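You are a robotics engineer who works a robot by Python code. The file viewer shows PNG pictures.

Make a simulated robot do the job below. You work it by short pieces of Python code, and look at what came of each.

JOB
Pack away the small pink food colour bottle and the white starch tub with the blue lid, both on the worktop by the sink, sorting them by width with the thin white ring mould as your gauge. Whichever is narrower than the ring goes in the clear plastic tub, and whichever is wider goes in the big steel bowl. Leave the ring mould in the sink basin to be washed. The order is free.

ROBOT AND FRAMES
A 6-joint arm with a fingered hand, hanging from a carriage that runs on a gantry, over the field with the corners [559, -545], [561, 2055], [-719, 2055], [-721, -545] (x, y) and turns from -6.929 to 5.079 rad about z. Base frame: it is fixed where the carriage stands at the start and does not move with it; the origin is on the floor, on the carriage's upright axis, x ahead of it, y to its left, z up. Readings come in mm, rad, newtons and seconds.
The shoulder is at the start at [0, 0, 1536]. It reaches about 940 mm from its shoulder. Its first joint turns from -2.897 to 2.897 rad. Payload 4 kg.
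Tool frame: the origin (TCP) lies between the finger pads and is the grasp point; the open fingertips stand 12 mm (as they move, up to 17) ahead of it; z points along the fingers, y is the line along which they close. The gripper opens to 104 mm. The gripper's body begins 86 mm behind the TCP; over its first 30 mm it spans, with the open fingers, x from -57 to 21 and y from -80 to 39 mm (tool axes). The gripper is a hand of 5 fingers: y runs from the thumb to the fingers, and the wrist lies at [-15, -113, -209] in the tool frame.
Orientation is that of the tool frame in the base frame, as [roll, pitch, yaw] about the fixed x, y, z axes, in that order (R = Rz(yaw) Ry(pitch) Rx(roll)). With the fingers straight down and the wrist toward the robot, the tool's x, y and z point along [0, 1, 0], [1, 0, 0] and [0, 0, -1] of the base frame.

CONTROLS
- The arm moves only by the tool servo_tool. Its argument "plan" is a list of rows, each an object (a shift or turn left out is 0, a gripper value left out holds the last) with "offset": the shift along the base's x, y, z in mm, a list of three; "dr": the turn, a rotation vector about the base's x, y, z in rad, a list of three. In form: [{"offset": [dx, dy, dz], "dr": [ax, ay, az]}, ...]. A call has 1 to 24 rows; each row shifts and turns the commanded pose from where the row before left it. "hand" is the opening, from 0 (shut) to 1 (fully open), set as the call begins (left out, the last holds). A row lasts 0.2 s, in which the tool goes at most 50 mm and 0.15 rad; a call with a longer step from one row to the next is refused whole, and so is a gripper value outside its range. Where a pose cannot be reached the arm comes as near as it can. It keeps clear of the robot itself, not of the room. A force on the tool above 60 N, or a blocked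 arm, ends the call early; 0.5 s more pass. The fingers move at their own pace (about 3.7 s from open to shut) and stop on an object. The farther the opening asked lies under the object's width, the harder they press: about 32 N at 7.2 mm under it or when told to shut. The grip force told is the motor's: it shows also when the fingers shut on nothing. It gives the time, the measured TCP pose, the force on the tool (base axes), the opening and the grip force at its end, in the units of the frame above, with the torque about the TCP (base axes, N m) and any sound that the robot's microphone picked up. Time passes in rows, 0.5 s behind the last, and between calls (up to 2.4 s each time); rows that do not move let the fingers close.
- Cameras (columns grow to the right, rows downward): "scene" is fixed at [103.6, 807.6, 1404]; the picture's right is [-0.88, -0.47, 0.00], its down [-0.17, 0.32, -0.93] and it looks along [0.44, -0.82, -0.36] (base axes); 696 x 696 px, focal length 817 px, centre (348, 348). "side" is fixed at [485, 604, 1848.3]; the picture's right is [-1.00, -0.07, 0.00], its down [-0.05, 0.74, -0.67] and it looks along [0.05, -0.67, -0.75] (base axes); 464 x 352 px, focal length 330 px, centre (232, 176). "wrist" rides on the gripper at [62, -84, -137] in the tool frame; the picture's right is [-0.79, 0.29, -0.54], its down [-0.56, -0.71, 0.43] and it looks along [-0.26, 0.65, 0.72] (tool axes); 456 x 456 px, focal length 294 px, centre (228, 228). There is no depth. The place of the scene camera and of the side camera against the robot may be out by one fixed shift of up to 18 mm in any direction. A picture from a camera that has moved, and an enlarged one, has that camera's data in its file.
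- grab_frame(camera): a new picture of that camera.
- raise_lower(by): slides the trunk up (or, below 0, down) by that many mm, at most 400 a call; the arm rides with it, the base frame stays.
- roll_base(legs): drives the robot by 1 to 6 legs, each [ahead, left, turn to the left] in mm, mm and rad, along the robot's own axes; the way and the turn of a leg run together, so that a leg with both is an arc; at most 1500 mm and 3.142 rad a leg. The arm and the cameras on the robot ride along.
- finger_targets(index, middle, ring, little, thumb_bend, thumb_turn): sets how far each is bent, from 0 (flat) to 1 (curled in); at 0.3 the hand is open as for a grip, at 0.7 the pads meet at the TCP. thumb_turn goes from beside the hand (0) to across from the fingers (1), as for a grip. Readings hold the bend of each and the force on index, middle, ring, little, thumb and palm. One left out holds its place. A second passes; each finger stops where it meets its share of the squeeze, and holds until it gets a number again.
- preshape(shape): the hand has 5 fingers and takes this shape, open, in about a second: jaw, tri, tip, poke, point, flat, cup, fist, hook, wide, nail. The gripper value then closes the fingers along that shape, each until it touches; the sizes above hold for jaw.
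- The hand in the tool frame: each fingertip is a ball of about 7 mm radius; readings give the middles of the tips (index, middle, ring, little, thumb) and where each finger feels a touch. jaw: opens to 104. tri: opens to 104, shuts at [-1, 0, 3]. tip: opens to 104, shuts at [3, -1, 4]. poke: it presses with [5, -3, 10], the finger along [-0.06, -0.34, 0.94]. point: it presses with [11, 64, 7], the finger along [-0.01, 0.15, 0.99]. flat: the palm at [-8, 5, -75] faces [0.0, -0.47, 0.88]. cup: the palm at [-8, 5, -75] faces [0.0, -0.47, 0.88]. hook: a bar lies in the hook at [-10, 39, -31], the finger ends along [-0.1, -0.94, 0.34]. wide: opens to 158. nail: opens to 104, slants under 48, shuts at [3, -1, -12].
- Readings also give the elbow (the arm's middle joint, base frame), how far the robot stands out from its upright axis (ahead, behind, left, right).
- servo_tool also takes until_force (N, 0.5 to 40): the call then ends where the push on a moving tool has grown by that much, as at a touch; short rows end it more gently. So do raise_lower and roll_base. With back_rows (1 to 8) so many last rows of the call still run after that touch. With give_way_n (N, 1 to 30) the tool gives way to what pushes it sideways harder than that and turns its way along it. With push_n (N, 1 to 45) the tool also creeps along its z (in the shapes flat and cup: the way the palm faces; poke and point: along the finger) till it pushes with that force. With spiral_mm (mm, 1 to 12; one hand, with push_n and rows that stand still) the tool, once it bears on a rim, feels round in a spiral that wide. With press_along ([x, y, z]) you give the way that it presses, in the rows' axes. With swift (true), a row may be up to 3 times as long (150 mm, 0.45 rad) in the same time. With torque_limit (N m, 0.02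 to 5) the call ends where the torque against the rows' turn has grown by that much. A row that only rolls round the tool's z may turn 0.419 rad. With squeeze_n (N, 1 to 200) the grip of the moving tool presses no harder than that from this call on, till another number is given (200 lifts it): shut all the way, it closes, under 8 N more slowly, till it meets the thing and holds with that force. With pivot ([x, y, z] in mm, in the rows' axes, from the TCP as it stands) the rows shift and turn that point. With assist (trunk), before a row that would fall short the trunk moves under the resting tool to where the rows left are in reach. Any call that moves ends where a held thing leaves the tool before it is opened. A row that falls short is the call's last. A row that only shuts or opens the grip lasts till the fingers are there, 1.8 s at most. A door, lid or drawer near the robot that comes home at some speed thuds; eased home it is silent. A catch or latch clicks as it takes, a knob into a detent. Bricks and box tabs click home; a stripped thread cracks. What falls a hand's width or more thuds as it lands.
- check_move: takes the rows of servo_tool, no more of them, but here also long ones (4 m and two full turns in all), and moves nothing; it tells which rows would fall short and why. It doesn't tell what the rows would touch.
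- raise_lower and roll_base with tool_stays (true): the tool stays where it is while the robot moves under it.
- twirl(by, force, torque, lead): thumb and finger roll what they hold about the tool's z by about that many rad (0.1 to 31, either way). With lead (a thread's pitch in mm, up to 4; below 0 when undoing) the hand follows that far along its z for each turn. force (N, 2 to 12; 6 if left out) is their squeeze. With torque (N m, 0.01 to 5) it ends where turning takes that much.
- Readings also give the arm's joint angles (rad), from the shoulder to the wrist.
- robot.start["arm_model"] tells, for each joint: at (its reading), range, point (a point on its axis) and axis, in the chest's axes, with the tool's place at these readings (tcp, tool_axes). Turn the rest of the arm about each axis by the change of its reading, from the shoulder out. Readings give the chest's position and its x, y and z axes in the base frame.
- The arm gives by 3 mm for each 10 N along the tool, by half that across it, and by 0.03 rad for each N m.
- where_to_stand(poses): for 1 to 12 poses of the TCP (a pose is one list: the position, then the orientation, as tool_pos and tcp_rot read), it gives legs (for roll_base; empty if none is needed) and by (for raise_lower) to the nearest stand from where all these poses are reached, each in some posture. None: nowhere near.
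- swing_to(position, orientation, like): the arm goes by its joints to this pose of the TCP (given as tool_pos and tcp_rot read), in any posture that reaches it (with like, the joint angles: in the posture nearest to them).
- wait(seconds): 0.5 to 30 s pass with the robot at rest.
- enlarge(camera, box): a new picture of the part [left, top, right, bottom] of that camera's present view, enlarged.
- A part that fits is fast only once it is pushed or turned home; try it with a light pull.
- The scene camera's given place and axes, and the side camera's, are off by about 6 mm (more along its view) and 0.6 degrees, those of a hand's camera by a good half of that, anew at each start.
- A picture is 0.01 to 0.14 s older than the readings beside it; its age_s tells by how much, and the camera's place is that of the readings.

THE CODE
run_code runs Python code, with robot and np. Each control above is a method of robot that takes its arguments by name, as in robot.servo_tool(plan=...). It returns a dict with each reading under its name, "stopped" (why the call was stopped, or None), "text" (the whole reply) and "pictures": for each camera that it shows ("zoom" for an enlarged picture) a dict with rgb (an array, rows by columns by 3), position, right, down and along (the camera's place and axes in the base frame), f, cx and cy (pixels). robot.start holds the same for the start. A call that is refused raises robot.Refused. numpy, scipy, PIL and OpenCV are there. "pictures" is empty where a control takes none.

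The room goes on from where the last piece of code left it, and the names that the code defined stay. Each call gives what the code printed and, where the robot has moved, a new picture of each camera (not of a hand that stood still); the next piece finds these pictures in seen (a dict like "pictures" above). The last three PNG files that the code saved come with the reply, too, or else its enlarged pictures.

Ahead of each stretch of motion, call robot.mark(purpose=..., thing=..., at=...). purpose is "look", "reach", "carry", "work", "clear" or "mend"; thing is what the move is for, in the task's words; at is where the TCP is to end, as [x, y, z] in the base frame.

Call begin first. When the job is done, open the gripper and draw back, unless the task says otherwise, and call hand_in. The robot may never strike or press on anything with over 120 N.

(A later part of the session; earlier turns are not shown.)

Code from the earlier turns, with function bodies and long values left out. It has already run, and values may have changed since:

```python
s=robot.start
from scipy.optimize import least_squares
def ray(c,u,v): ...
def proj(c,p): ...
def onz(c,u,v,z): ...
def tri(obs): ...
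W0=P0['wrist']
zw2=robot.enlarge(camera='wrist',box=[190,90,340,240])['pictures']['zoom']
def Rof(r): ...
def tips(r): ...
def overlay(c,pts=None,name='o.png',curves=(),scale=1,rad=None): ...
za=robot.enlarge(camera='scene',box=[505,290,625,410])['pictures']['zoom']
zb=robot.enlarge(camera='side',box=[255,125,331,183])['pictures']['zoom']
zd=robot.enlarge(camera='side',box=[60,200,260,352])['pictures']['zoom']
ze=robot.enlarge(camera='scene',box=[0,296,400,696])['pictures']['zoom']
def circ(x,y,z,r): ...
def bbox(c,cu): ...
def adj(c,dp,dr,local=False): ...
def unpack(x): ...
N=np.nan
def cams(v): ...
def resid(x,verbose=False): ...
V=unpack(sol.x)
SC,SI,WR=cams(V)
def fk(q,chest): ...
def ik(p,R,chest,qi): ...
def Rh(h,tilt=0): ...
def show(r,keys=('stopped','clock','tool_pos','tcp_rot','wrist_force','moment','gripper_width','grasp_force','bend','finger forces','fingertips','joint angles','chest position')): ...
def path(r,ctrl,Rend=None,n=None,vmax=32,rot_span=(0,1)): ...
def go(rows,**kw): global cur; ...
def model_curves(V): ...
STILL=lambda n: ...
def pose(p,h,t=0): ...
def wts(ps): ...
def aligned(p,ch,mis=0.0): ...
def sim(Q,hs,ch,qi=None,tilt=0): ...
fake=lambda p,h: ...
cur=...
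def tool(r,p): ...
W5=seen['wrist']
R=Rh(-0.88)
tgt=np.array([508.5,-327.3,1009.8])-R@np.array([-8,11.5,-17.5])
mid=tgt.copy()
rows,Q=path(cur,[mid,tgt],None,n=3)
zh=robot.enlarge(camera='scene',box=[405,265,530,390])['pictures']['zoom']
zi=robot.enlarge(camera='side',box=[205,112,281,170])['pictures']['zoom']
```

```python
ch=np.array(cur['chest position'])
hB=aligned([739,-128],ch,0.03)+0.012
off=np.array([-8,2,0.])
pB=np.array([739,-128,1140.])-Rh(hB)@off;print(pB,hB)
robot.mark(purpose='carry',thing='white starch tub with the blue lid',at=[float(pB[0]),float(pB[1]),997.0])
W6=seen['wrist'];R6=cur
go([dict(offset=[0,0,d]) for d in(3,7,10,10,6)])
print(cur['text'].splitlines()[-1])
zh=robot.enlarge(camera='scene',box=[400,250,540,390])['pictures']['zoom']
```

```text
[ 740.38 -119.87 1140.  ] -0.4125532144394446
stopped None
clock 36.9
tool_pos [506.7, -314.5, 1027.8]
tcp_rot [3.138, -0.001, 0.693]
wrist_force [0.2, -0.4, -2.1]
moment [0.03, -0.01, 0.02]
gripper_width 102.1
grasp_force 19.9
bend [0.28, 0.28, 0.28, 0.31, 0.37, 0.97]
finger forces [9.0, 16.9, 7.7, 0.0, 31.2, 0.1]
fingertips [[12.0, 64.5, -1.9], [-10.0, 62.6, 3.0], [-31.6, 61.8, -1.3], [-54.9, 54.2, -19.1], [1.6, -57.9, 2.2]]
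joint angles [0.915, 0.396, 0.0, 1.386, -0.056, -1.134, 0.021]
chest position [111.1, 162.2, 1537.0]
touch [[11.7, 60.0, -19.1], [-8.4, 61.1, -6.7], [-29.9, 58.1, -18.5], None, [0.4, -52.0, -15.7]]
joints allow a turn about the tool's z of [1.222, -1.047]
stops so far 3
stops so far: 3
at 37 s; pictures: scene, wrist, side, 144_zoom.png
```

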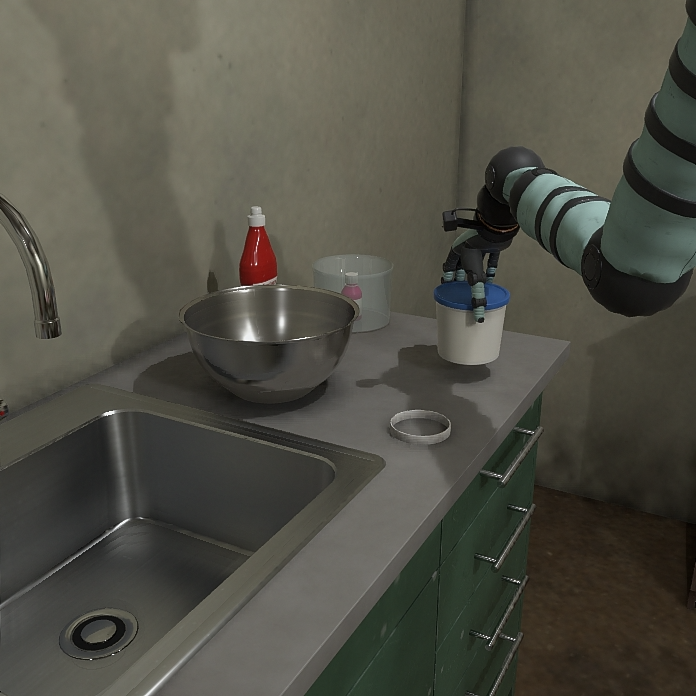

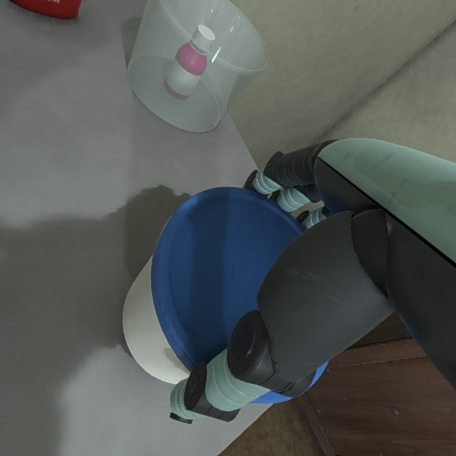

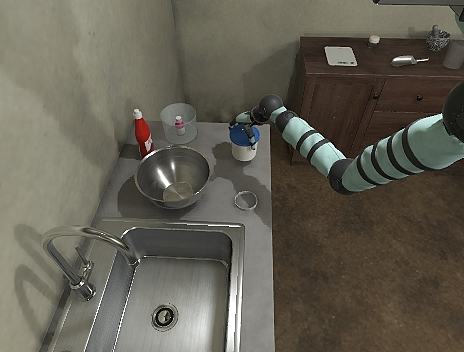

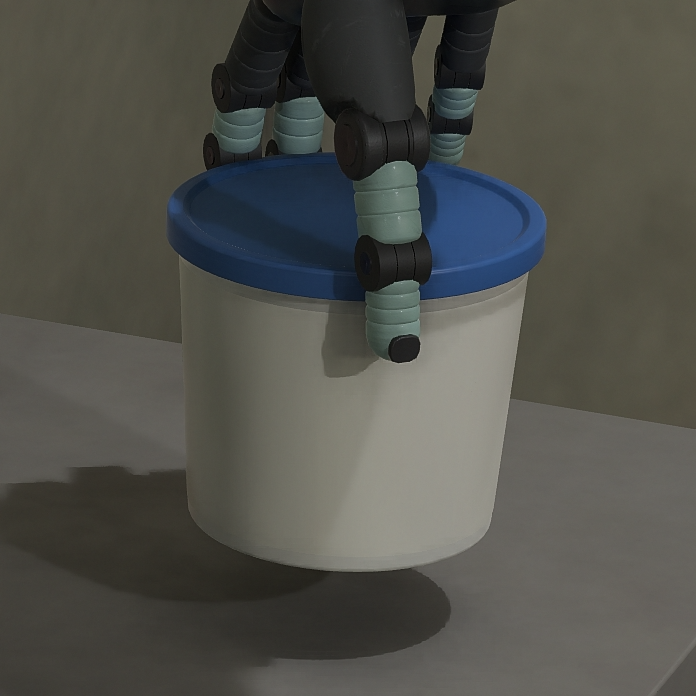

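```python
off=np.array([-7,4,0.]);hB=aligned([739,-120],ch,0.035)
pB=np.array([738.5,-128,1134.])-Rh(hB)@off
rows,Q=path(cur,[[525,-314,1120],[630,-255,1152],pB],Rh(hB),n=15)
hs=np.array([aligned(p,ch,0.035) for p in Q]);h_now=cur['tcp_rot'][2]-np.pi/2
hs=hs+(h_now-hs[0])*np.linspace(1,0,len(hs))
for r_,d in zip(rows,np.diff(hs)): r_['dr'][2]=float(d)
o=sim(Q,hs,ch,np.array(cur['joint angles']))
gap=np.linalg.norm(Q[:,:2]-pB[:2],axis=1)-130-53
print(np.c_[Q,gap,Q[:,2]-83-1033.3,o[:,4],o[:,7]])
ck=robot.check_move(plan=rows)['text'];print(ck)
ok=np.all((gap>20)|(Q[:,2]-83-1033.3>15)) and np.abs(o[:,4]).max()<0.8 and 'every row' in ck
if ok:
    go(rows)
    W7=robot.grab_frame(camera='wrist')['pictures']['wrist']
    overlay(WR(W7),None,'a.png',[model_curves(V)[5],circ(738.8,-127.8,914,57)],scale=2)
    zh=robot.enlarge(camera='scene',box=[150,170,390,410])['pictures']['zoom'];overlay(zh,None,'b.png')
```

```text
[[ 506.7  -314.5  1027.8   118.92  -88.5    -0.06    0.  ]
 [ 507.81 -314.45 1033.18  118.04  -83.12   -0.06    0.  ]
 [ 511.51 -313.98 1048.56  114.92  -67.74   -0.07    0.  ]
 [ 518.9  -312.17 1071.57  108.16  -44.73   -0.09    0.  ]
 [ 531.66 -307.54 1097.97   95.56  -18.33   -0.12    0.  ]
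 [ 550.97 -298.65 1121.23   75.38    4.93   -0.18    0.  ]
 [ 575.75 -285.48 1135.44   48.49   19.14   -0.22    0.  ]
 [ 601.38 -267.94 1141.14   18.12   24.84   -0.22    0.  ]
 [ 625.09 -247.1  1143.24  -13.23   26.94   -0.21    0.  ]
 [ 647.5  -224.77 1143.44  -44.8    27.14   -0.2     0.  ]
 [ 669.02 -201.58 1142.44  -76.4    26.14   -0.18    0.  ]
 [ 689.88 -177.85 1140.6  -107.99   24.3    -0.17    0.  ]
 [ 709.01 -155.19 1138.31 -137.64   22.01   -0.15    0.  ]
 [ 724.32 -136.52 1136.13 -161.78   19.83   -0.14    0.  ]
 [ 734.2  -124.26 1134.56 -177.53   18.26   -0.13    0.  ]
 [ 737.61 -119.99 1134.   -183.     17.7    -0.13    0.  ]]
every row is in reach
fingertips at the last pose, as now bent (base frame): [[803.0, -134.0, 1136.0], [791.0, -153.0, 1131.0], [783.0, -172.0, 1135.0], [766.0, -191.0, 1152.0], [686.0, -95.0, 1133.0]]
stopped None
clock 41.1
tool_pos [738.8, -119.7, 1134.0]
tcp_rot [-3.137, -0.002, 1.157]
wrist_force [1.2, 0.1, -2.0]
moment [0.02, -0.03, 0.01]
gripper_width 102.1
grasp_force 19.8
bend [0.29, 0.28, 0.28, 0.31, 0.37, 0.97]
finger forces [8.7, 17.3, 8.7, 0.1, 33.8, 0.0]
fingertips [[11.4, 64.0, -1.9], [-10.0, 62.6, 3.0], [-31.6, 61.8, -1.3], [-54.9, 54.2, -19.1], [1.6, -57.9, 2.2]]
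joint angles [0.468, 0.658, 0.0, 1.283, -0.126, -1.297, 0.079]
chest position [111.0, 162.2, 1537.0]
touch [[11.2, 58.9, -18.9], [-8.8, 61.4, -6.0], [-28.8, 59.1, -19.0], None, [0.6, -51.8, -15.1]]
joints allow a turn about the tool's z of [0.0, 0.0]
stops so far 3
at 41 s; pictures: scene, wrist, side, a.png, b.png
```

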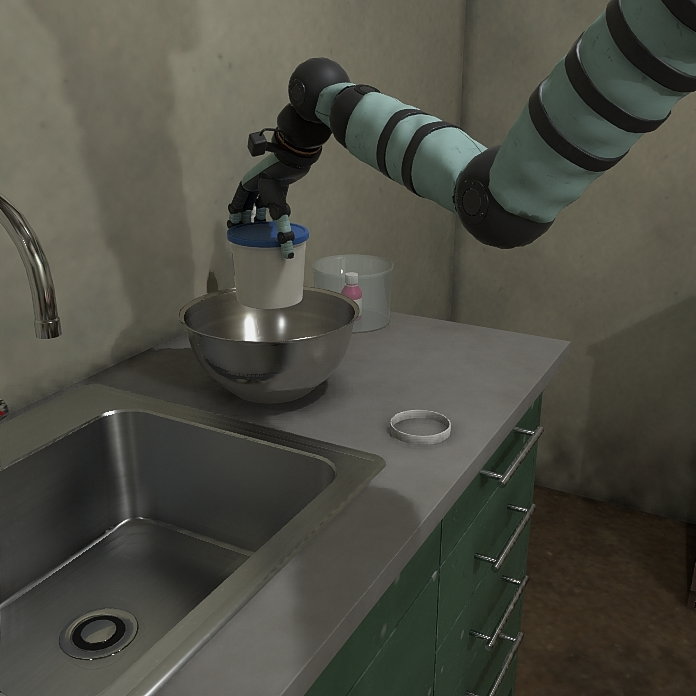

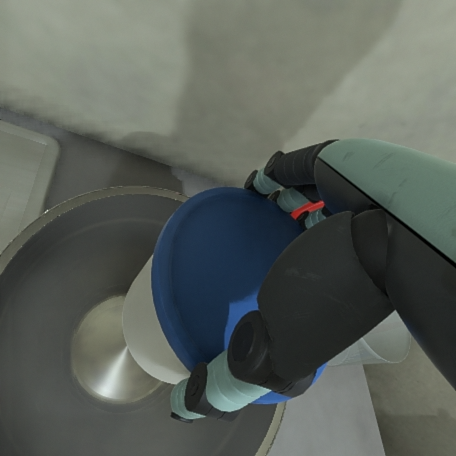

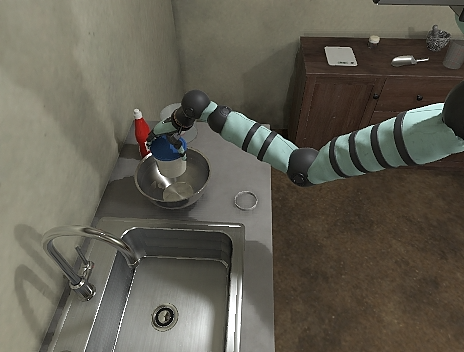

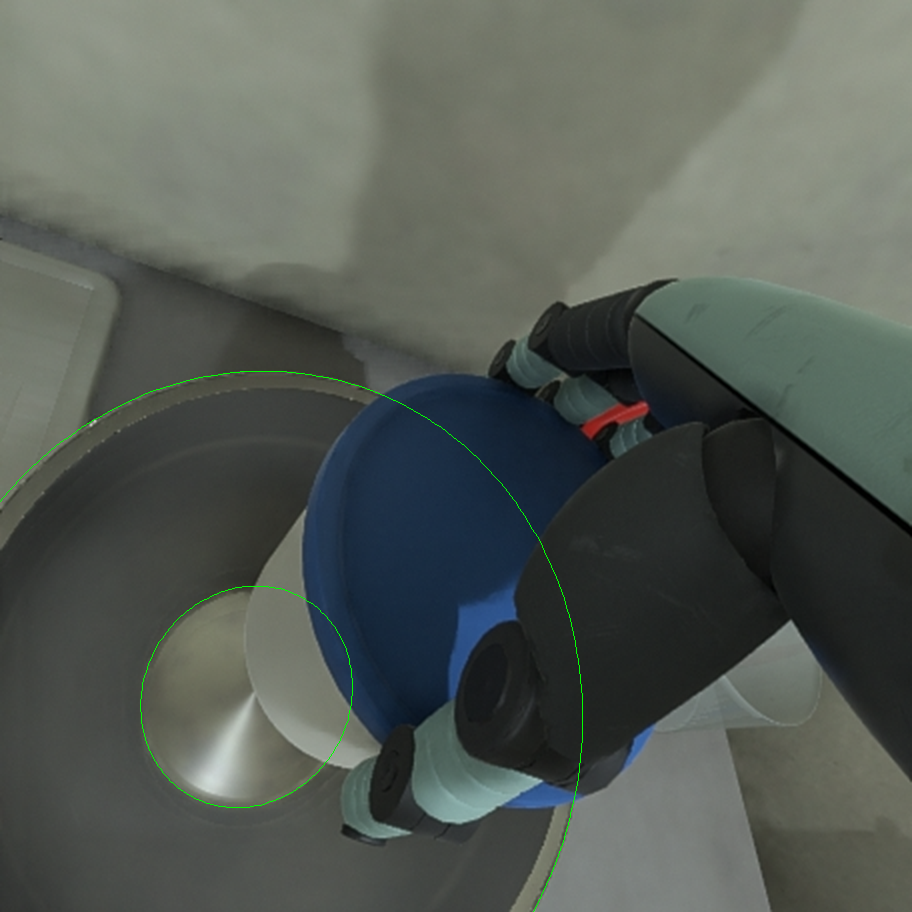

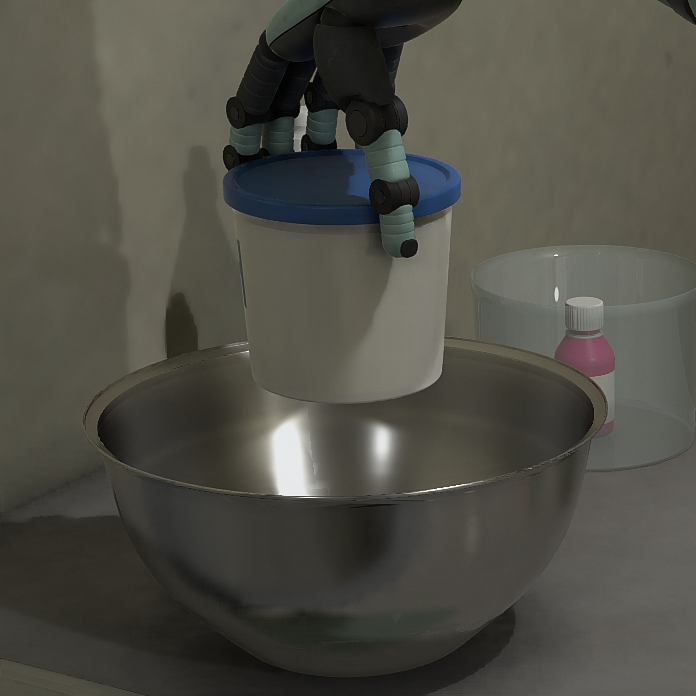

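```python
rows,Q=path(cur,[[737,-120.5,1007]],Rh(hB),n=7)
go(rows)
if cur['stopped'] is None and cur['wrist_force'][2]<0.5:
    go([dict(offset=[0,0,-2.2])]*9,until_force=4.0)
```

```text
stopped None
clock 43.0
tool_pos [737.3, -120.4, 1007.1]
tcp_rot [3.139, 0.002, 1.165]
wrist_force [0.3, -0.3, -1.5]
moment [0.03, 0.01, 0.0]
gripper_width 102.3
grasp_force 19.9
bend [0.28, 0.28, 0.28, 0.31, 0.37, 0.97]
finger forces [7.9, 17.5, 9.0, 0.0, 33.7, 0.1]
fingertips [[12.1, 64.7, -1.9], [-10.0, 62.6, 3.0], [-31.6, 61.8, -1.3], [-54.9, 54.2, -19.1], [1.6, -57.9, 2.2]]
joint angles [0.461, 0.62, 0.0, 0.953, -0.054, -0.927, -0.003]
chest position [111.0, 162.2, 1537.0]
touch [[11.4, 58.8, -18.1], [-9.0, 60.9, -5.6], [-28.4, 58.4, -18.4], None, [1.8, -53.2, -15.4]]
joints allow a turn about the tool's z of [0.873, -0.524]
stops so far 3
stopped stopped in row 6: the force on the tool changed by as much as was asked; the commanded pose now lies on the row's line, as far along as the tool got
clock 44.8
tool_pos [736.2, -120.2, 998.5]
tcp_rot [3.141, 0.002, 1.165]
wrist_force [0.5, -0.3, 0.4]
moment [0.03, 0.04, 0.01]
gripper_width 102.4
grasp_force 19.9
bend [0.29, 0.28, 0.28, 0.31, 0.37, 0.97]
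finger forces [8.7, 17.1, 9.0, 0.0, 34.8, 0.1]
fingertips [[11.4, 63.0, -2.4], [-10.0, 62.6, 3.0], [-31.6, 61.8, -1.3], [-54.9, 54.2, -19.1], [1.6, -57.9, 2.2]]
joint angles [0.459, 0.627, 0.0, 0.92, -0.049, -0.899, -0.005]
chest position [111.1, 162.2, 1537.0]
touch [[11.1, 57.2, -19.7], [-8.8, 60.4, -5.9], [-28.6, 57.4, -18.7], None, [1.1, -52.4, -14.5]]
joints allow a turn about the tool's z of [0.698, -0.524]
stops so far 3
stopped in row 6 the force on the tool changed by as much as was asked; the commanded pose now lies on the row's line, as far along as the tool got
at 45 s; pictures: scene, wrist, side
```

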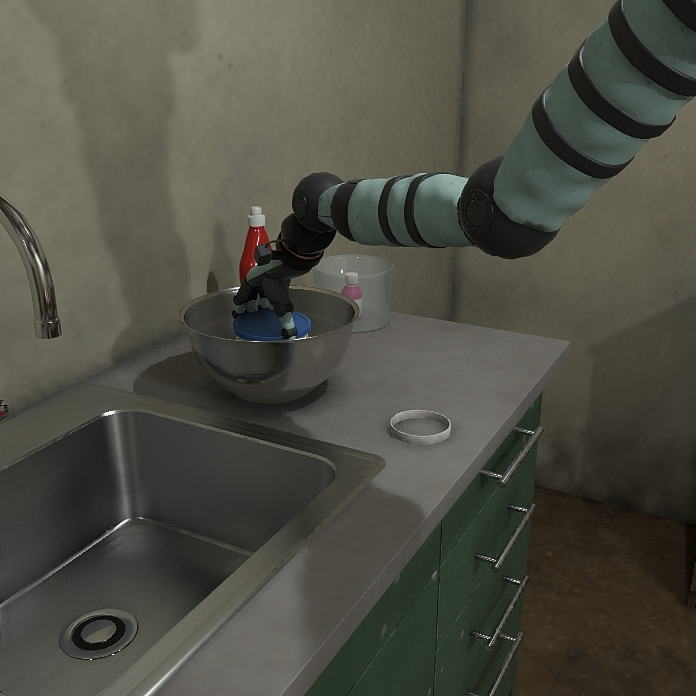

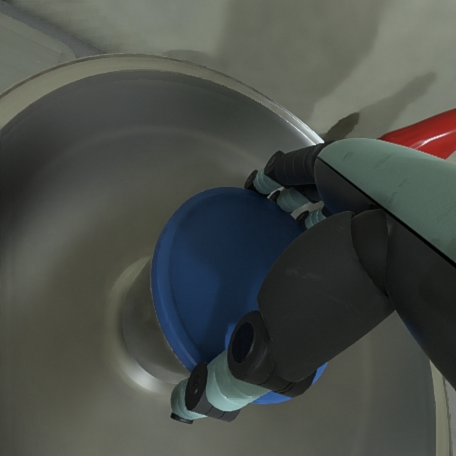

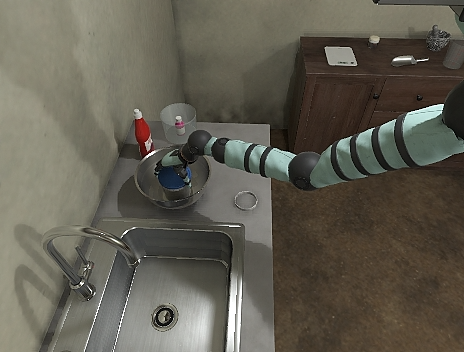

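```python
robot.mark(purpose='clear',thing='white starch tub with the blue lid',at=[736,-120,1065])
go(STILL(1),hand=0.92)
hR=aligned([488.5,-106.4],ch,0.03);print(hR)
rows,Q=path(cur,[[737,-120,1068],[660,-116,1075],[492,-107,1076],[489,-106,955]],Rh(hR),n=16,rot_span=(0.15,0.85))
print(Q)
hs=hB+np.r_[0,np.cumsum([r['dr'][2] for r in rows])]
o=sim(Q,hs,ch,np.array(cur['joint angles']));print(o[:,4],o[:,7].max())
```

```text
stopped None
clock 46.7
tool_pos [736.2, -120.2, 998.3]
tcp_rot [3.139, 0.002, 1.165]
wrist_force [0.5, -0.1, 0.0]
moment [0.03, -0.02, -0.01]
gripper_width 148.5
grasp_force 0.0
bend [0.12, 0.18, 0.16, 0.06, 0.0, 0.96]
finger forces [0.0, 0.1, 0.0, 0.0, 0.0, 0.0]
fingertips [[14.2, 84.1, -17.3], [-10.0, 80.1, -10.9], [-32.7, 79.1, -14.0], [-58.4, 70.0, -31.5], [0.5, -80.0, -12.1]]
joint angles [0.459, 0.623, 0.0, 0.922, -0.049, -0.897, -0.005]
chest position [111.1, 162.2, 1537.0]
mean force [0.07, 0.02, 0.04]
joints allow a turn about the tool's z of [0.698, -0.524]
stops so far 3
-0.6208894251546845
[[ 736.2  -120.2   998.3 ]
 [ 736.21 -120.18 1003.27]
 [ 735.56 -120.1  1017.62]
 [ 731.8  -119.83 1039.51]
 [ 718.23 -119.05 1063.3 ]
 [ 689.97 -117.56 1072.2 ]
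 [ 659.57 -115.96 1073.85]
 [ 629.14 -114.34 1074.78]
 [ 598.71 -112.72 1075.3 ]
 [ 568.27 -111.08 1075.28]
 [ 538.88 -109.46 1068.07]
 [ 515.15 -108.06 1049.4 ]
 [ 500.35 -107.08 1023.08]
 [ 493.02 -106.5   996.34]
 [ 490.06 -106.19  974.3 ]
 [ 489.16 -106.04  959.96]
 [ 489.   -106.    955.  ]]
[-0.05 -0.05 -0.06 -0.07 -0.08 -0.09 -0.1  -0.12 -0.16 -0.24 -0.31 -0.22
 -0.1  -0.07 -0.06 -0.06 -0.06] 1.2297739228397736e-11
at 47 s; pictures: scene, wrist, side
```

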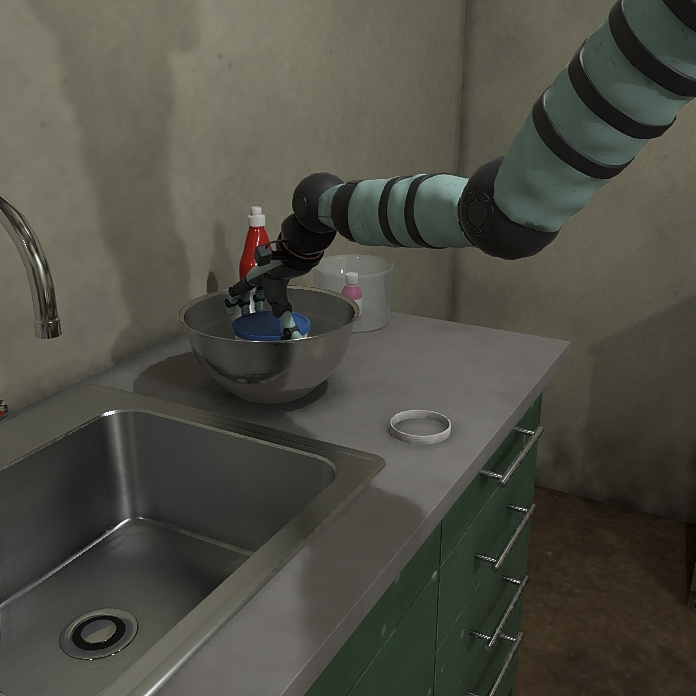

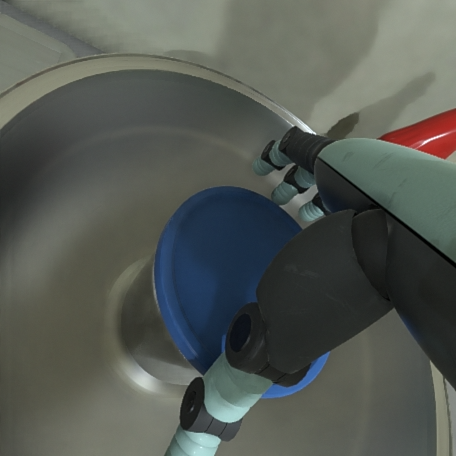

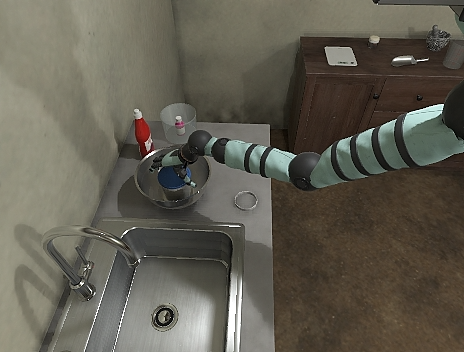

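```python
robot.mark(purpose='reach',thing='thin white ring mould',at=[489,-106,922])
go(rows)
if cur['stopped'] is None:
    cur=robot.preshape(shape='tri');show(cur)
W8=robot.grab_frame(camera='wrist')['pictures']['wrist'];R8=cur
a=V['ring'];rc=[circ(a[0],a[1],V['H'][0]+a[2],a[3]),circ(a[0],a[1],V['H'][0],a[3])]
overlay(WR(W8),tips(cur),'a.png',rc,scale=2,rad=7)
zh=robot.enlarge(camera='scene',box=[360,330,490,460])['pictures']['zoom'];overlay(SC(zh),tips(cur),'b.png',rc,rad=7)
```

```text
stopped None
clock 50.5
tool_pos [489.1, -105.2, 955.7]
tcp_rot [3.141, -0.003, 0.953]
wrist_force [-0.2, 0.2, -0.2]
moment [0.01, -0.01, 0.02]
gripper_width 145.4
grasp_force 0.0
bend [0.17, 0.18, 0.16, 0.06, 0.0, 0.96]
finger forces [0.0, 0.0, 0.0, 0.0, 0.2, 0.0]
fingertips [[13.5, 79.1, -10.7], [-10.2, 80.2, -9.4], [-32.6, 79.8, -14.2], [-58.4, 70.0, -31.5], [0.5, -80.0, -12.1]]
joint angles [0.675, -0.035, 0.0, 1.735, -0.077, -1.054, 0.024]
chest position [111.1, 162.2, 1537.0]
joints allow a turn about the tool's z of [0.873, -0.873]
stops so far 3
stopped None
clock 51.5
tool_pos [489.1, -105.2, 955.9]
tcp_rot [-3.14, -0.005, 0.949]
wrist_force [-0.2, -0.3, -0.4]
moment [-0.01, 0.01, -0.03]
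gripper_width 96.0
grasp_force 0.1
bend [0.31, 0.3, 0.93, 0.93, 0.24, 0.97]
finger forces [0.0, 0.1, 0.0, 0.0, 0.1, 0.0]
fingertips [[11.0, 58.2, 3.3], [-9.2, 60.0, 2.6], [-26.6, -6.6, -52.5], [-42.1, -9.8, -57.9], [-0.4, -59.8, 0.6]]
joint angles [0.675, -0.035, 0.0, 1.735, -0.077, -1.054, 0.023]
chest position [111.1, 162.2, 1537.0]
stops so far 3
at 52 s; pictures: scene, wrist, side, a.png, b.png
```

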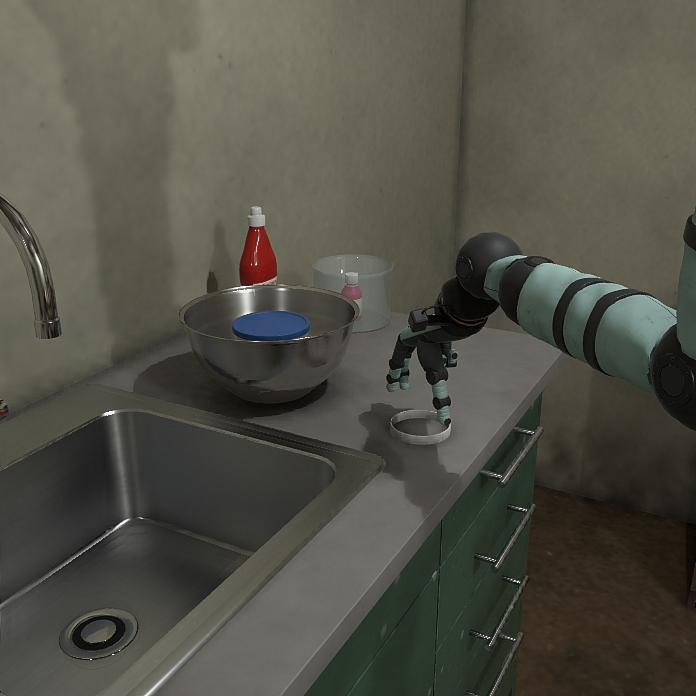

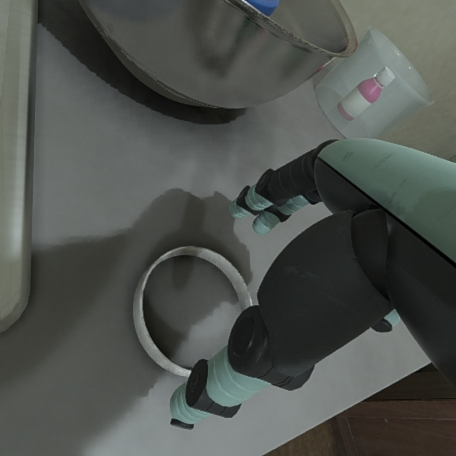

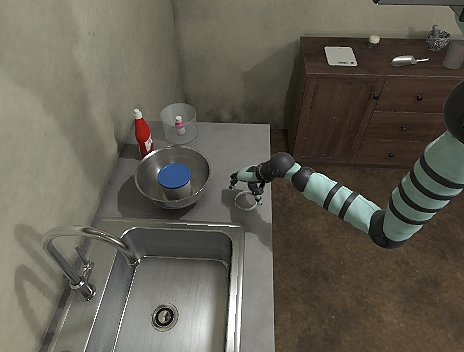

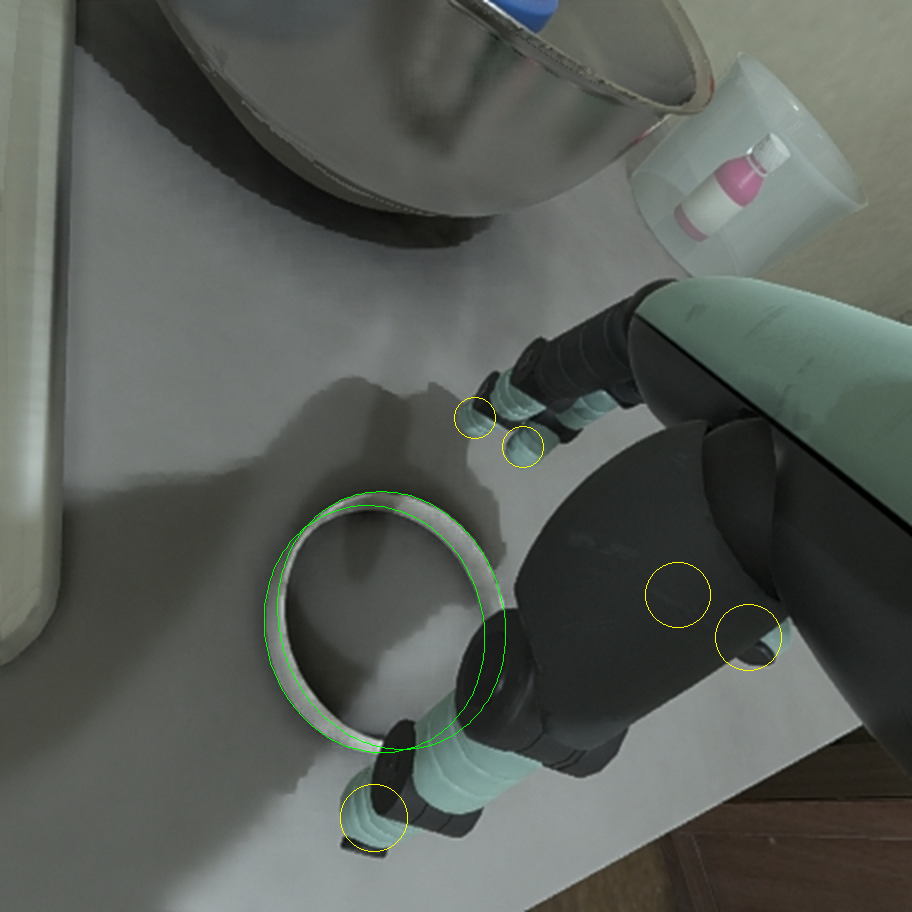

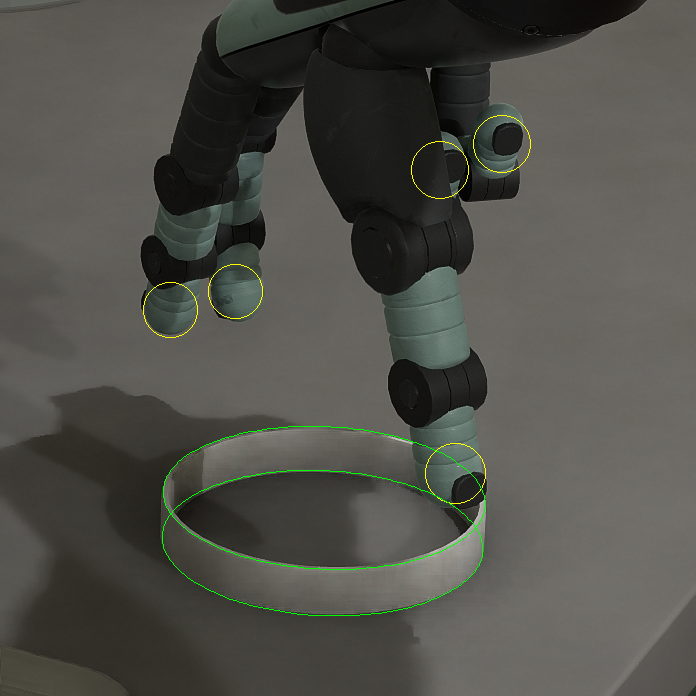

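```python
rows,Q=path(cur,[[488.5,-106.6,926]],Rh(hR),n=4)
rows=rows+[dict(offset=[0,0,-1.5])]*5+[dict(offset=[0,0,0.8])]
go(rows,hand=0.91,until_force=2.5,back_rows=1)
```

```text
stopped None
clock 58.5
tool_pos [489.0, -107.1, 922.6]
tcp_rot [-3.139, 0.004, 0.95]
wrist_force [-0.5, 0.7, -0.3]
moment [0.02, 0.02, 0.0]
gripper_width 92.4
grasp_force 0.0
bend [0.34, 0.33, 0.95, 0.96, 0.35, 0.98]
finger forces [0.1, 0.0, 0.0, 0.1, 0.0, 0.0]
fingertips [[10.8, 54.3, 4.2], [-8.9, 54.8, 3.9], [-25.8, -6.6, -54.7], [-41.9, -10.5, -62.0], [-0.3, -54.6, 2.3]]
joint angles [0.67, -0.031, 0.0, 1.628, -0.049, -0.953, -0.003]
chest position [111.1, 162.2, 1537.0]
joints allow a turn about the tool's z of [1.047, -1.745]
a touch in row 9; it went on from row 10 
stops so far 3
at 59 s; pictures: scene, wrist, side
```

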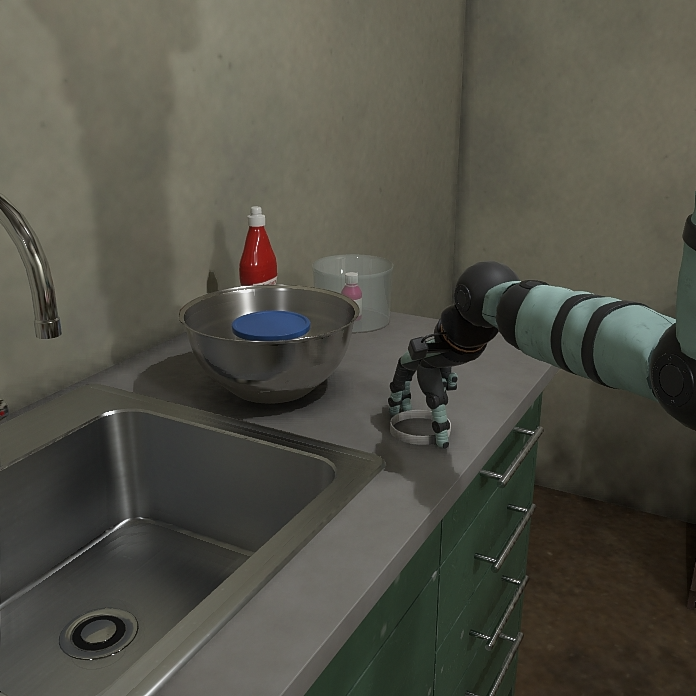

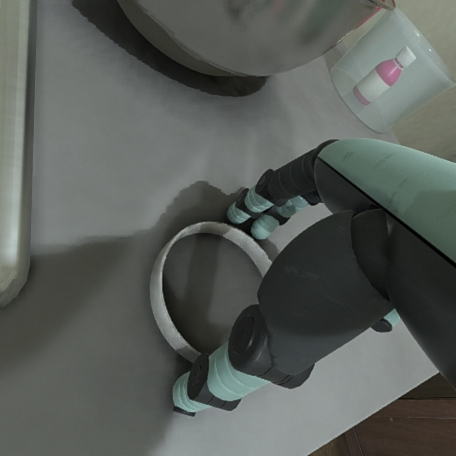

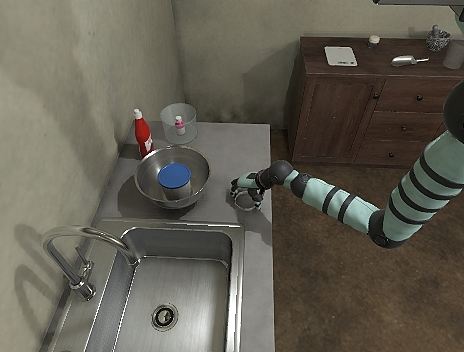

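```python
go([dict(offset=[0,0,-0.7])]+STILL(1),hand=0.0,squeeze_n=8)
zh=robot.enlarge(camera='scene',box=[360,345,480,465])['pictures']['zoom']
zi=robot.enlarge(camera='side',box=[208,165,284,223])['pictures']['zoom']
for n,uv,z in [('rim near',(790,330),912),('rim near2',(768,680),912),('rim right',(560,137),912),('rim back',(200,440),912),('floor right',(560,272),745),('floor back',(300,500),745),('floor near',(775,400),745)]:
    print(n,onz(SI(zd),uv[0]/2,uv[1]/2,z))
for n,uv,z in [('rim near',(440,452),912),('rim right',(420,243),912),('floor right',(340,420),745),('floor back',(120,462),745)]:
    print(n,onz(SC(ze),uv[0],uv[1],z))
```

```text
stopped None
clock 60.2
tool_pos [489.5, -108.1, 921.9]
tcp_rot [3.138, 0.006, 0.95]
wrist_force [0.8, -1.0, 2.6]
moment [-0.1, -0.07, 0.02]
gripper_width 75.7
grasp_force 7.2
bend [0.4, 0.4, 0.99, 1.0, 0.41, 0.99]
finger forces [4.4, 5.5, 0.0, 0.0, 7.7, 0.0]
fingertips [[9.9, 45.7, 4.1], [-9.7, 46.1, 4.4], [-25.6, -7.0, -60.9], [-42.1, -10.2, -67.1], [-0.6, -43.6, 2.9]]
joint angles [0.67, -0.031, 0.0, 1.628, -0.045, -0.948, -0.005]
chest position [111.2, 162.1, 1537.0]
touch [[11.1, 41.6, 3.7], [-8.2, 44.0, 6.8], None, None, [-0.3, -38.9, 3.2]]
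joints allow a turn about the tool's z of [1.047, -1.745]
stops so far 3
rim near [525.69 162.44 912.  ]
rim near2 [523.89 374.35 912.  ]
rim right [702.25  24.09 912.  ]
rim back [891.44 258.82 912.  ]
floor right [719.23  45.38 745.  ]
floor back [876.49 235.13 745.  ]
floor near [540.1  139.82 745.  ]
rim near [523.94 234.52 912.  ]
rim right [688.96  22.3  912.  ]
floor right [760.26  46.19 745.  ]
floor back [874.15 172.07 745.  ]
at 60 s; pictures: scene, wrist, side, 164_zoom.png, 165_zoom.png
```

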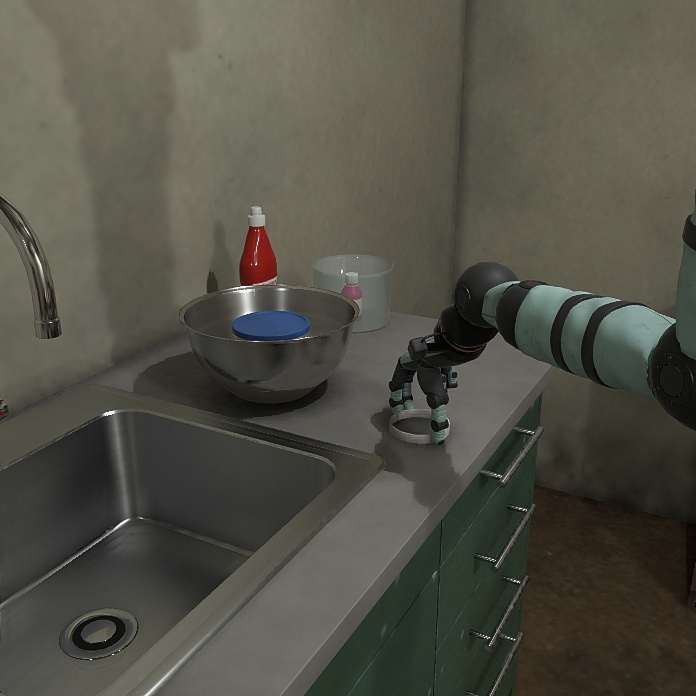

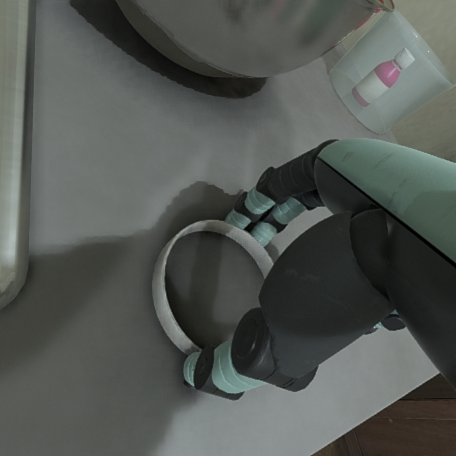

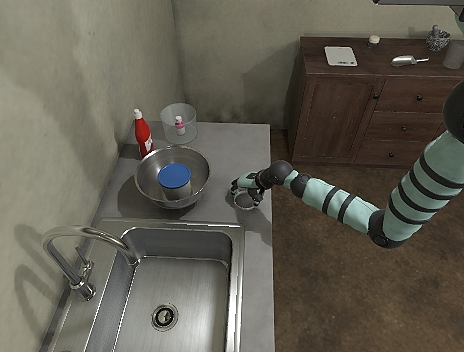

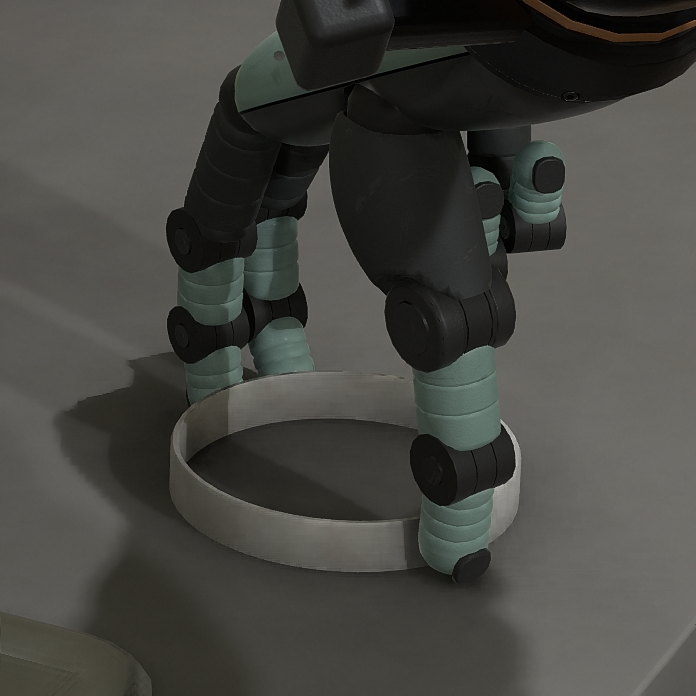

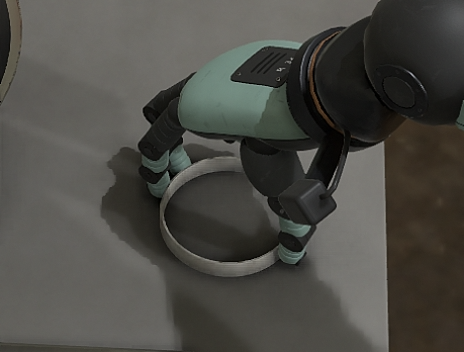

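```python
ch=np.array(cur['chest position']);pS=np.array([690,132,885.]);hS=aligned(pS,ch,0.03)
robot.mark(purpose='carry',thing='thin white ring mould',at=[690,132,756])
go([dict(offset=[0,0,3]),dict(offset=[0,1,8]),dict(offset=[1,3,10]),dict(offset=[1,4,7])])
rows,Q=path(cur,[[500,-60,970],[545,55,972],[686,129,962],pS],Rh(hS),n=14,rot_span=(0,0.85))
hs=hR+np.r_[0,np.cumsum([r['dr'][2] for r in rows])]
o=sim(Q,hs,ch,np.array(cur['joint angles']))
db=np.linalg.norm(Q[:,:2]-[739,-128],axis=1)
print(np.c_[Q,db,o[:,4],o[:,7]])
oe=sim([[690,132,750]],[hS],ch-[0,0,115]);print(oe,fk(oe[0,:7],ch-[0,0,115])[2])
if cur['stopped'] is None and cur['gripper_width']>68 and cur['finger forces'][4]>4 and db.min()>225 and o[:,7].max()<1 and np.abs(o[:,4]).max()<0.9:
    go(rows)
zh=robot.enlarge(camera='scene',box=[60,330,330,600])['pictures']['zoom']
```

```text
stopped None
clock 61.5
tool_pos [491.7, -98.9, 948.5]
tcp_rot [-3.141, 0.004, 0.95]
wrist_force [-0.5, -0.4, -0.1]
moment [0.02, 0.01, -0.02]
gripper_width 75.5
grasp_force 8.0
bend [0.4, 0.4, 1.0, 1.0, 0.41, 0.99]
finger forces [4.4, 3.3, 0.0, 0.0, 7.8, 0.0]
fingertips [[9.9, 45.7, 4.1], [-9.7, 46.1, 4.4], [-26.7, -4.0, -66.2], [-43.6, -7.6, -71.2], [-1.3, -45.4, 2.4]]
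joint angles [0.642, -0.044, 0.0, 1.726, -0.021, -1.038, -0.002]
chest position [111.1, 162.2, 1537.0]
touch [[10.3, 40.8, 4.3], [-7.9, 41.5, 3.9], None, None, [0.0, -38.5, 3.0]]
joints allow a turn about the tool's z of [0.873, -1.047]
stops so far 3
[[491.7  -98.9  948.5  249.01  -0.03   0.  ]
 [492.92 -93.43 951.38 248.5   -0.03   0.  ]
 [497.   -77.32 958.33 247.25  -0.03   0.  ]
 [504.57 -52.17 965.59 246.38  -0.01   0.  ]
 [515.24 -21.58 970.06 247.78   0.02   0.  ]
 [527.97   9.78 971.15 252.03   0.06   0.  ]
 [546.43  38.12 970.9  254.32   0.09   0.  ]
 [570.26  62.12 969.86 254.2    0.09   0.  ]
 [597.71  81.87 968.22 252.99   0.07   0.  ]
 [627.27  98.19 965.58 252.28   0.02   0.  ]
 [655.68 113.19 955.32 255.18  -0.03   0.  ]
 [676.99 124.61 933.73 260.11  -0.07   0.  ]
 [686.74 130.01 908.99 263.25  -0.04   0.  ]
 [689.55 131.69 891.28 264.36  -0.04   0.  ]
 [690.   132.   885.   264.58  -0.03   0.  ]]
[[ 0.09  0.35  0.    0.95 -0.03 -0.66 -0.01  0.  ]] [[ 111.2   162.1  1524.8 ]
 [ 111.2   162.1  1422.  ]
 [ 149.74  158.63 1316.12]
 [ 274.65  147.24 1081.79]
 [ 500.76  126.79  980.06]
 [ 575.94  122.47  959.19]
 [ 618.05  120.49  903.33]]
stopped None
clock 64.7
tool_pos [689.3, 132.3, 884.8]
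tcp_rot [3.138, -0.001, 1.523]
wrist_force [0.4, 0.1, -0.7]
moment [0.02, 0.0, 0.04]
gripper_width 75.5
grasp_force 7.8
bend [0.4, 0.4, 1.0, 1.0, 0.41, 0.99]
finger forces [4.4, 3.3, 0.0, 0.0, 7.7, 0.1]
fingertips [[9.9, 45.7, 4.1], [-9.7, 46.1, 4.4], [-26.7, -4.0, -66.2], [-43.6, -7.6, -71.2], [-1.3, -45.4, 2.4]]
joint angles [0.091, 0.319, 0.0, 1.063, -0.037, -0.735, -0.01]
chest position [111.1, 162.2, 1537.0]
touch [[10.0, 41.0, 4.1], [-7.8, 40.3, 3.9], None, None, [-0.2, -38.6, 3.1]]
joints allow a turn about the tool's z of [1.047, -0.698]
stops so far 3
at 65 s; pictures: scene, wrist, side, 169_zoom.png
```

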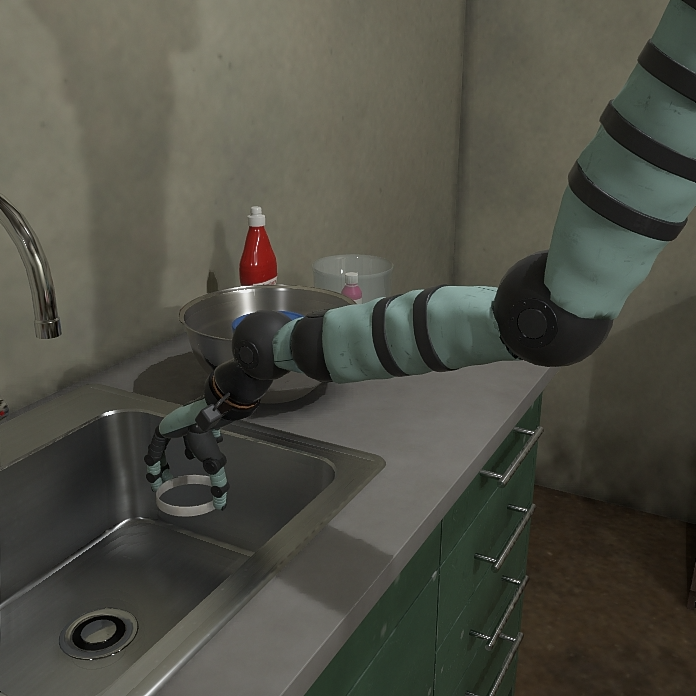

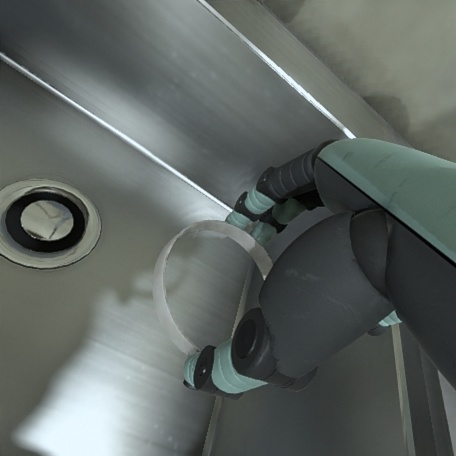

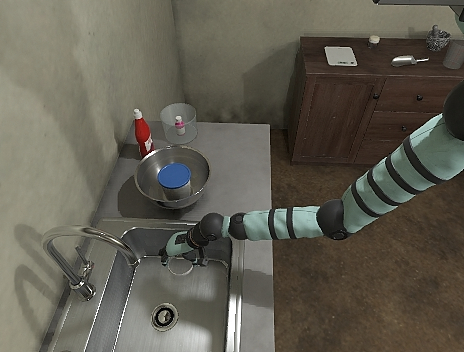

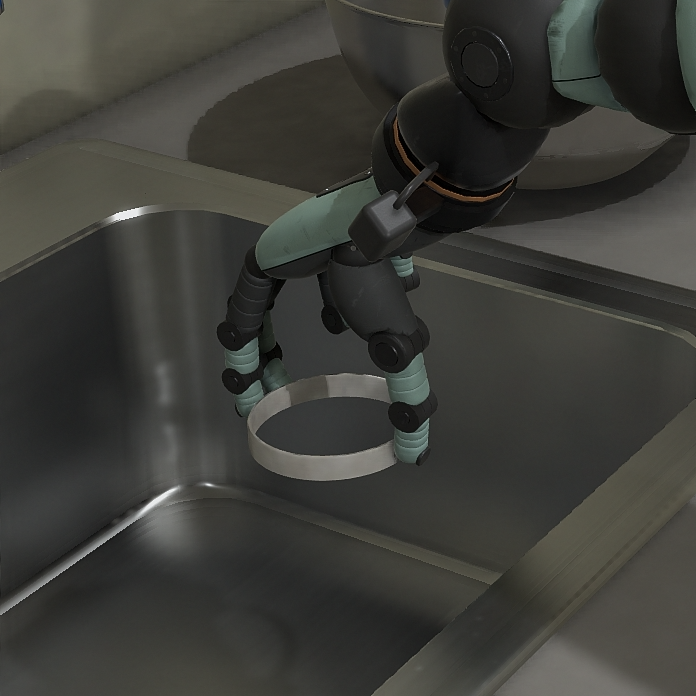

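```python
W9=seen['wrist']
def f(a):
    cu=circ(*a)
    return np.nan_to_num(np.r_[(bbox(SC(ze),cu)-[102,242,543,634])/3,(bbox(SI(zd),cu)-[210,275,238,304.5])/2,(bbox(WR(W9),cu)-[N,102,178.5,269])/1.5])
dr=least_squares(f,V['drain']);print(dr.x,dr.fun)
zf_=dr.x[2]
if 735<zf_<752:
    by=float(zf_+12+14-cur['tool_pos'][2]);print(by)
    cur=robot.raise_lower(by=by);show(cur)
    if cur['stopped'] is None and cur['wrist_force'][2]<2:
        go([dict(offset=[0,0,-3.0])]*8,until_force=2.5)
zh=robot.enlarge(camera='scene',box=[100,440,300,640])['pictures']['zoom']
```

```text
[740.67 253.68 741.62  45.46] [ 0.11 -0.49 -0.28 -0.22 -0.77 -1.    0.04 -0.2   0.   -0.53 -0.08  1.03]
-117.1796047700227
stopped None
clock 66.7
tool_pos [689.0, 131.7, 767.5]
tcp_rot [3.138, -0.001, 1.523]
wrist_force [0.1, 0.6, -1.2]
moment [0.03, -0.01, 0.03]
gripper_width 75.4
grasp_force 8.3
bend [0.4, 0.4, 1.0, 1.0, 0.42, 0.99]
finger forces [4.8, 3.2, 0.0, 0.0, 8.1, 0.0]
fingertips [[9.9, 45.7, 4.1], [-9.7, 46.1, 4.4], [-26.7, -4.0, -66.2], [-43.6, -7.6, -71.2], [-0.6, -45.0, 2.8]]
joint angles [0.091, 0.318, 0.0, 1.065, -0.037, -0.733, -0.01]
chest position [112.7, 162.0, 1420.6]
touch [[9.6, 41.3, 3.6], [-8.0, 41.6, 4.1], None, None, [1.2, -39.7, 3.7]]
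stops so far 3
stopped stopped in row 7: the force on the tool changed by as much as was asked; the commanded pose now lies on the row's line, as far along as the tool got
clock 68.7
tool_pos [689.1, 131.4, 752.1]
tcp_rot [3.136, -0.001, 1.523]
wrist_force [-1.2, -0.2, 0.4]
moment [-0.02, -0.02, 0.01]
gripper_width 75.0
grasp_force 8.1
bend [0.4, 0.41, 1.0, 1.0, 0.42, 0.99]
finger forces [4.6, 4.1, 0.1, 0.0, 8.1, 0.1]
fingertips [[10.2, 44.9, 4.5], [-10.0, 44.8, 3.7], [-26.7, -4.0, -66.2], [-43.6, -7.6, -71.2], [-1.1, -45.0, 2.5]]
joint angles [0.091, 0.34, 0.0, 0.977, -0.033, -0.667, -0.014]
chest position [112.7, 162.0, 1420.6]
touch [[9.2, 40.5, 3.7], [-8.1, 41.5, 5.8], None, None, [-0.1, -38.8, 3.4]]
joints allow a turn about the tool's z of [0.873, -0.698]
stops so far 3
stopped in row 7 the force on the tool changed by as much as was asked; the commanded pose now lies on the row's line, as far along as the tool got
at 69 s; pictures: scene, wrist, side, 173_zoom.png
```

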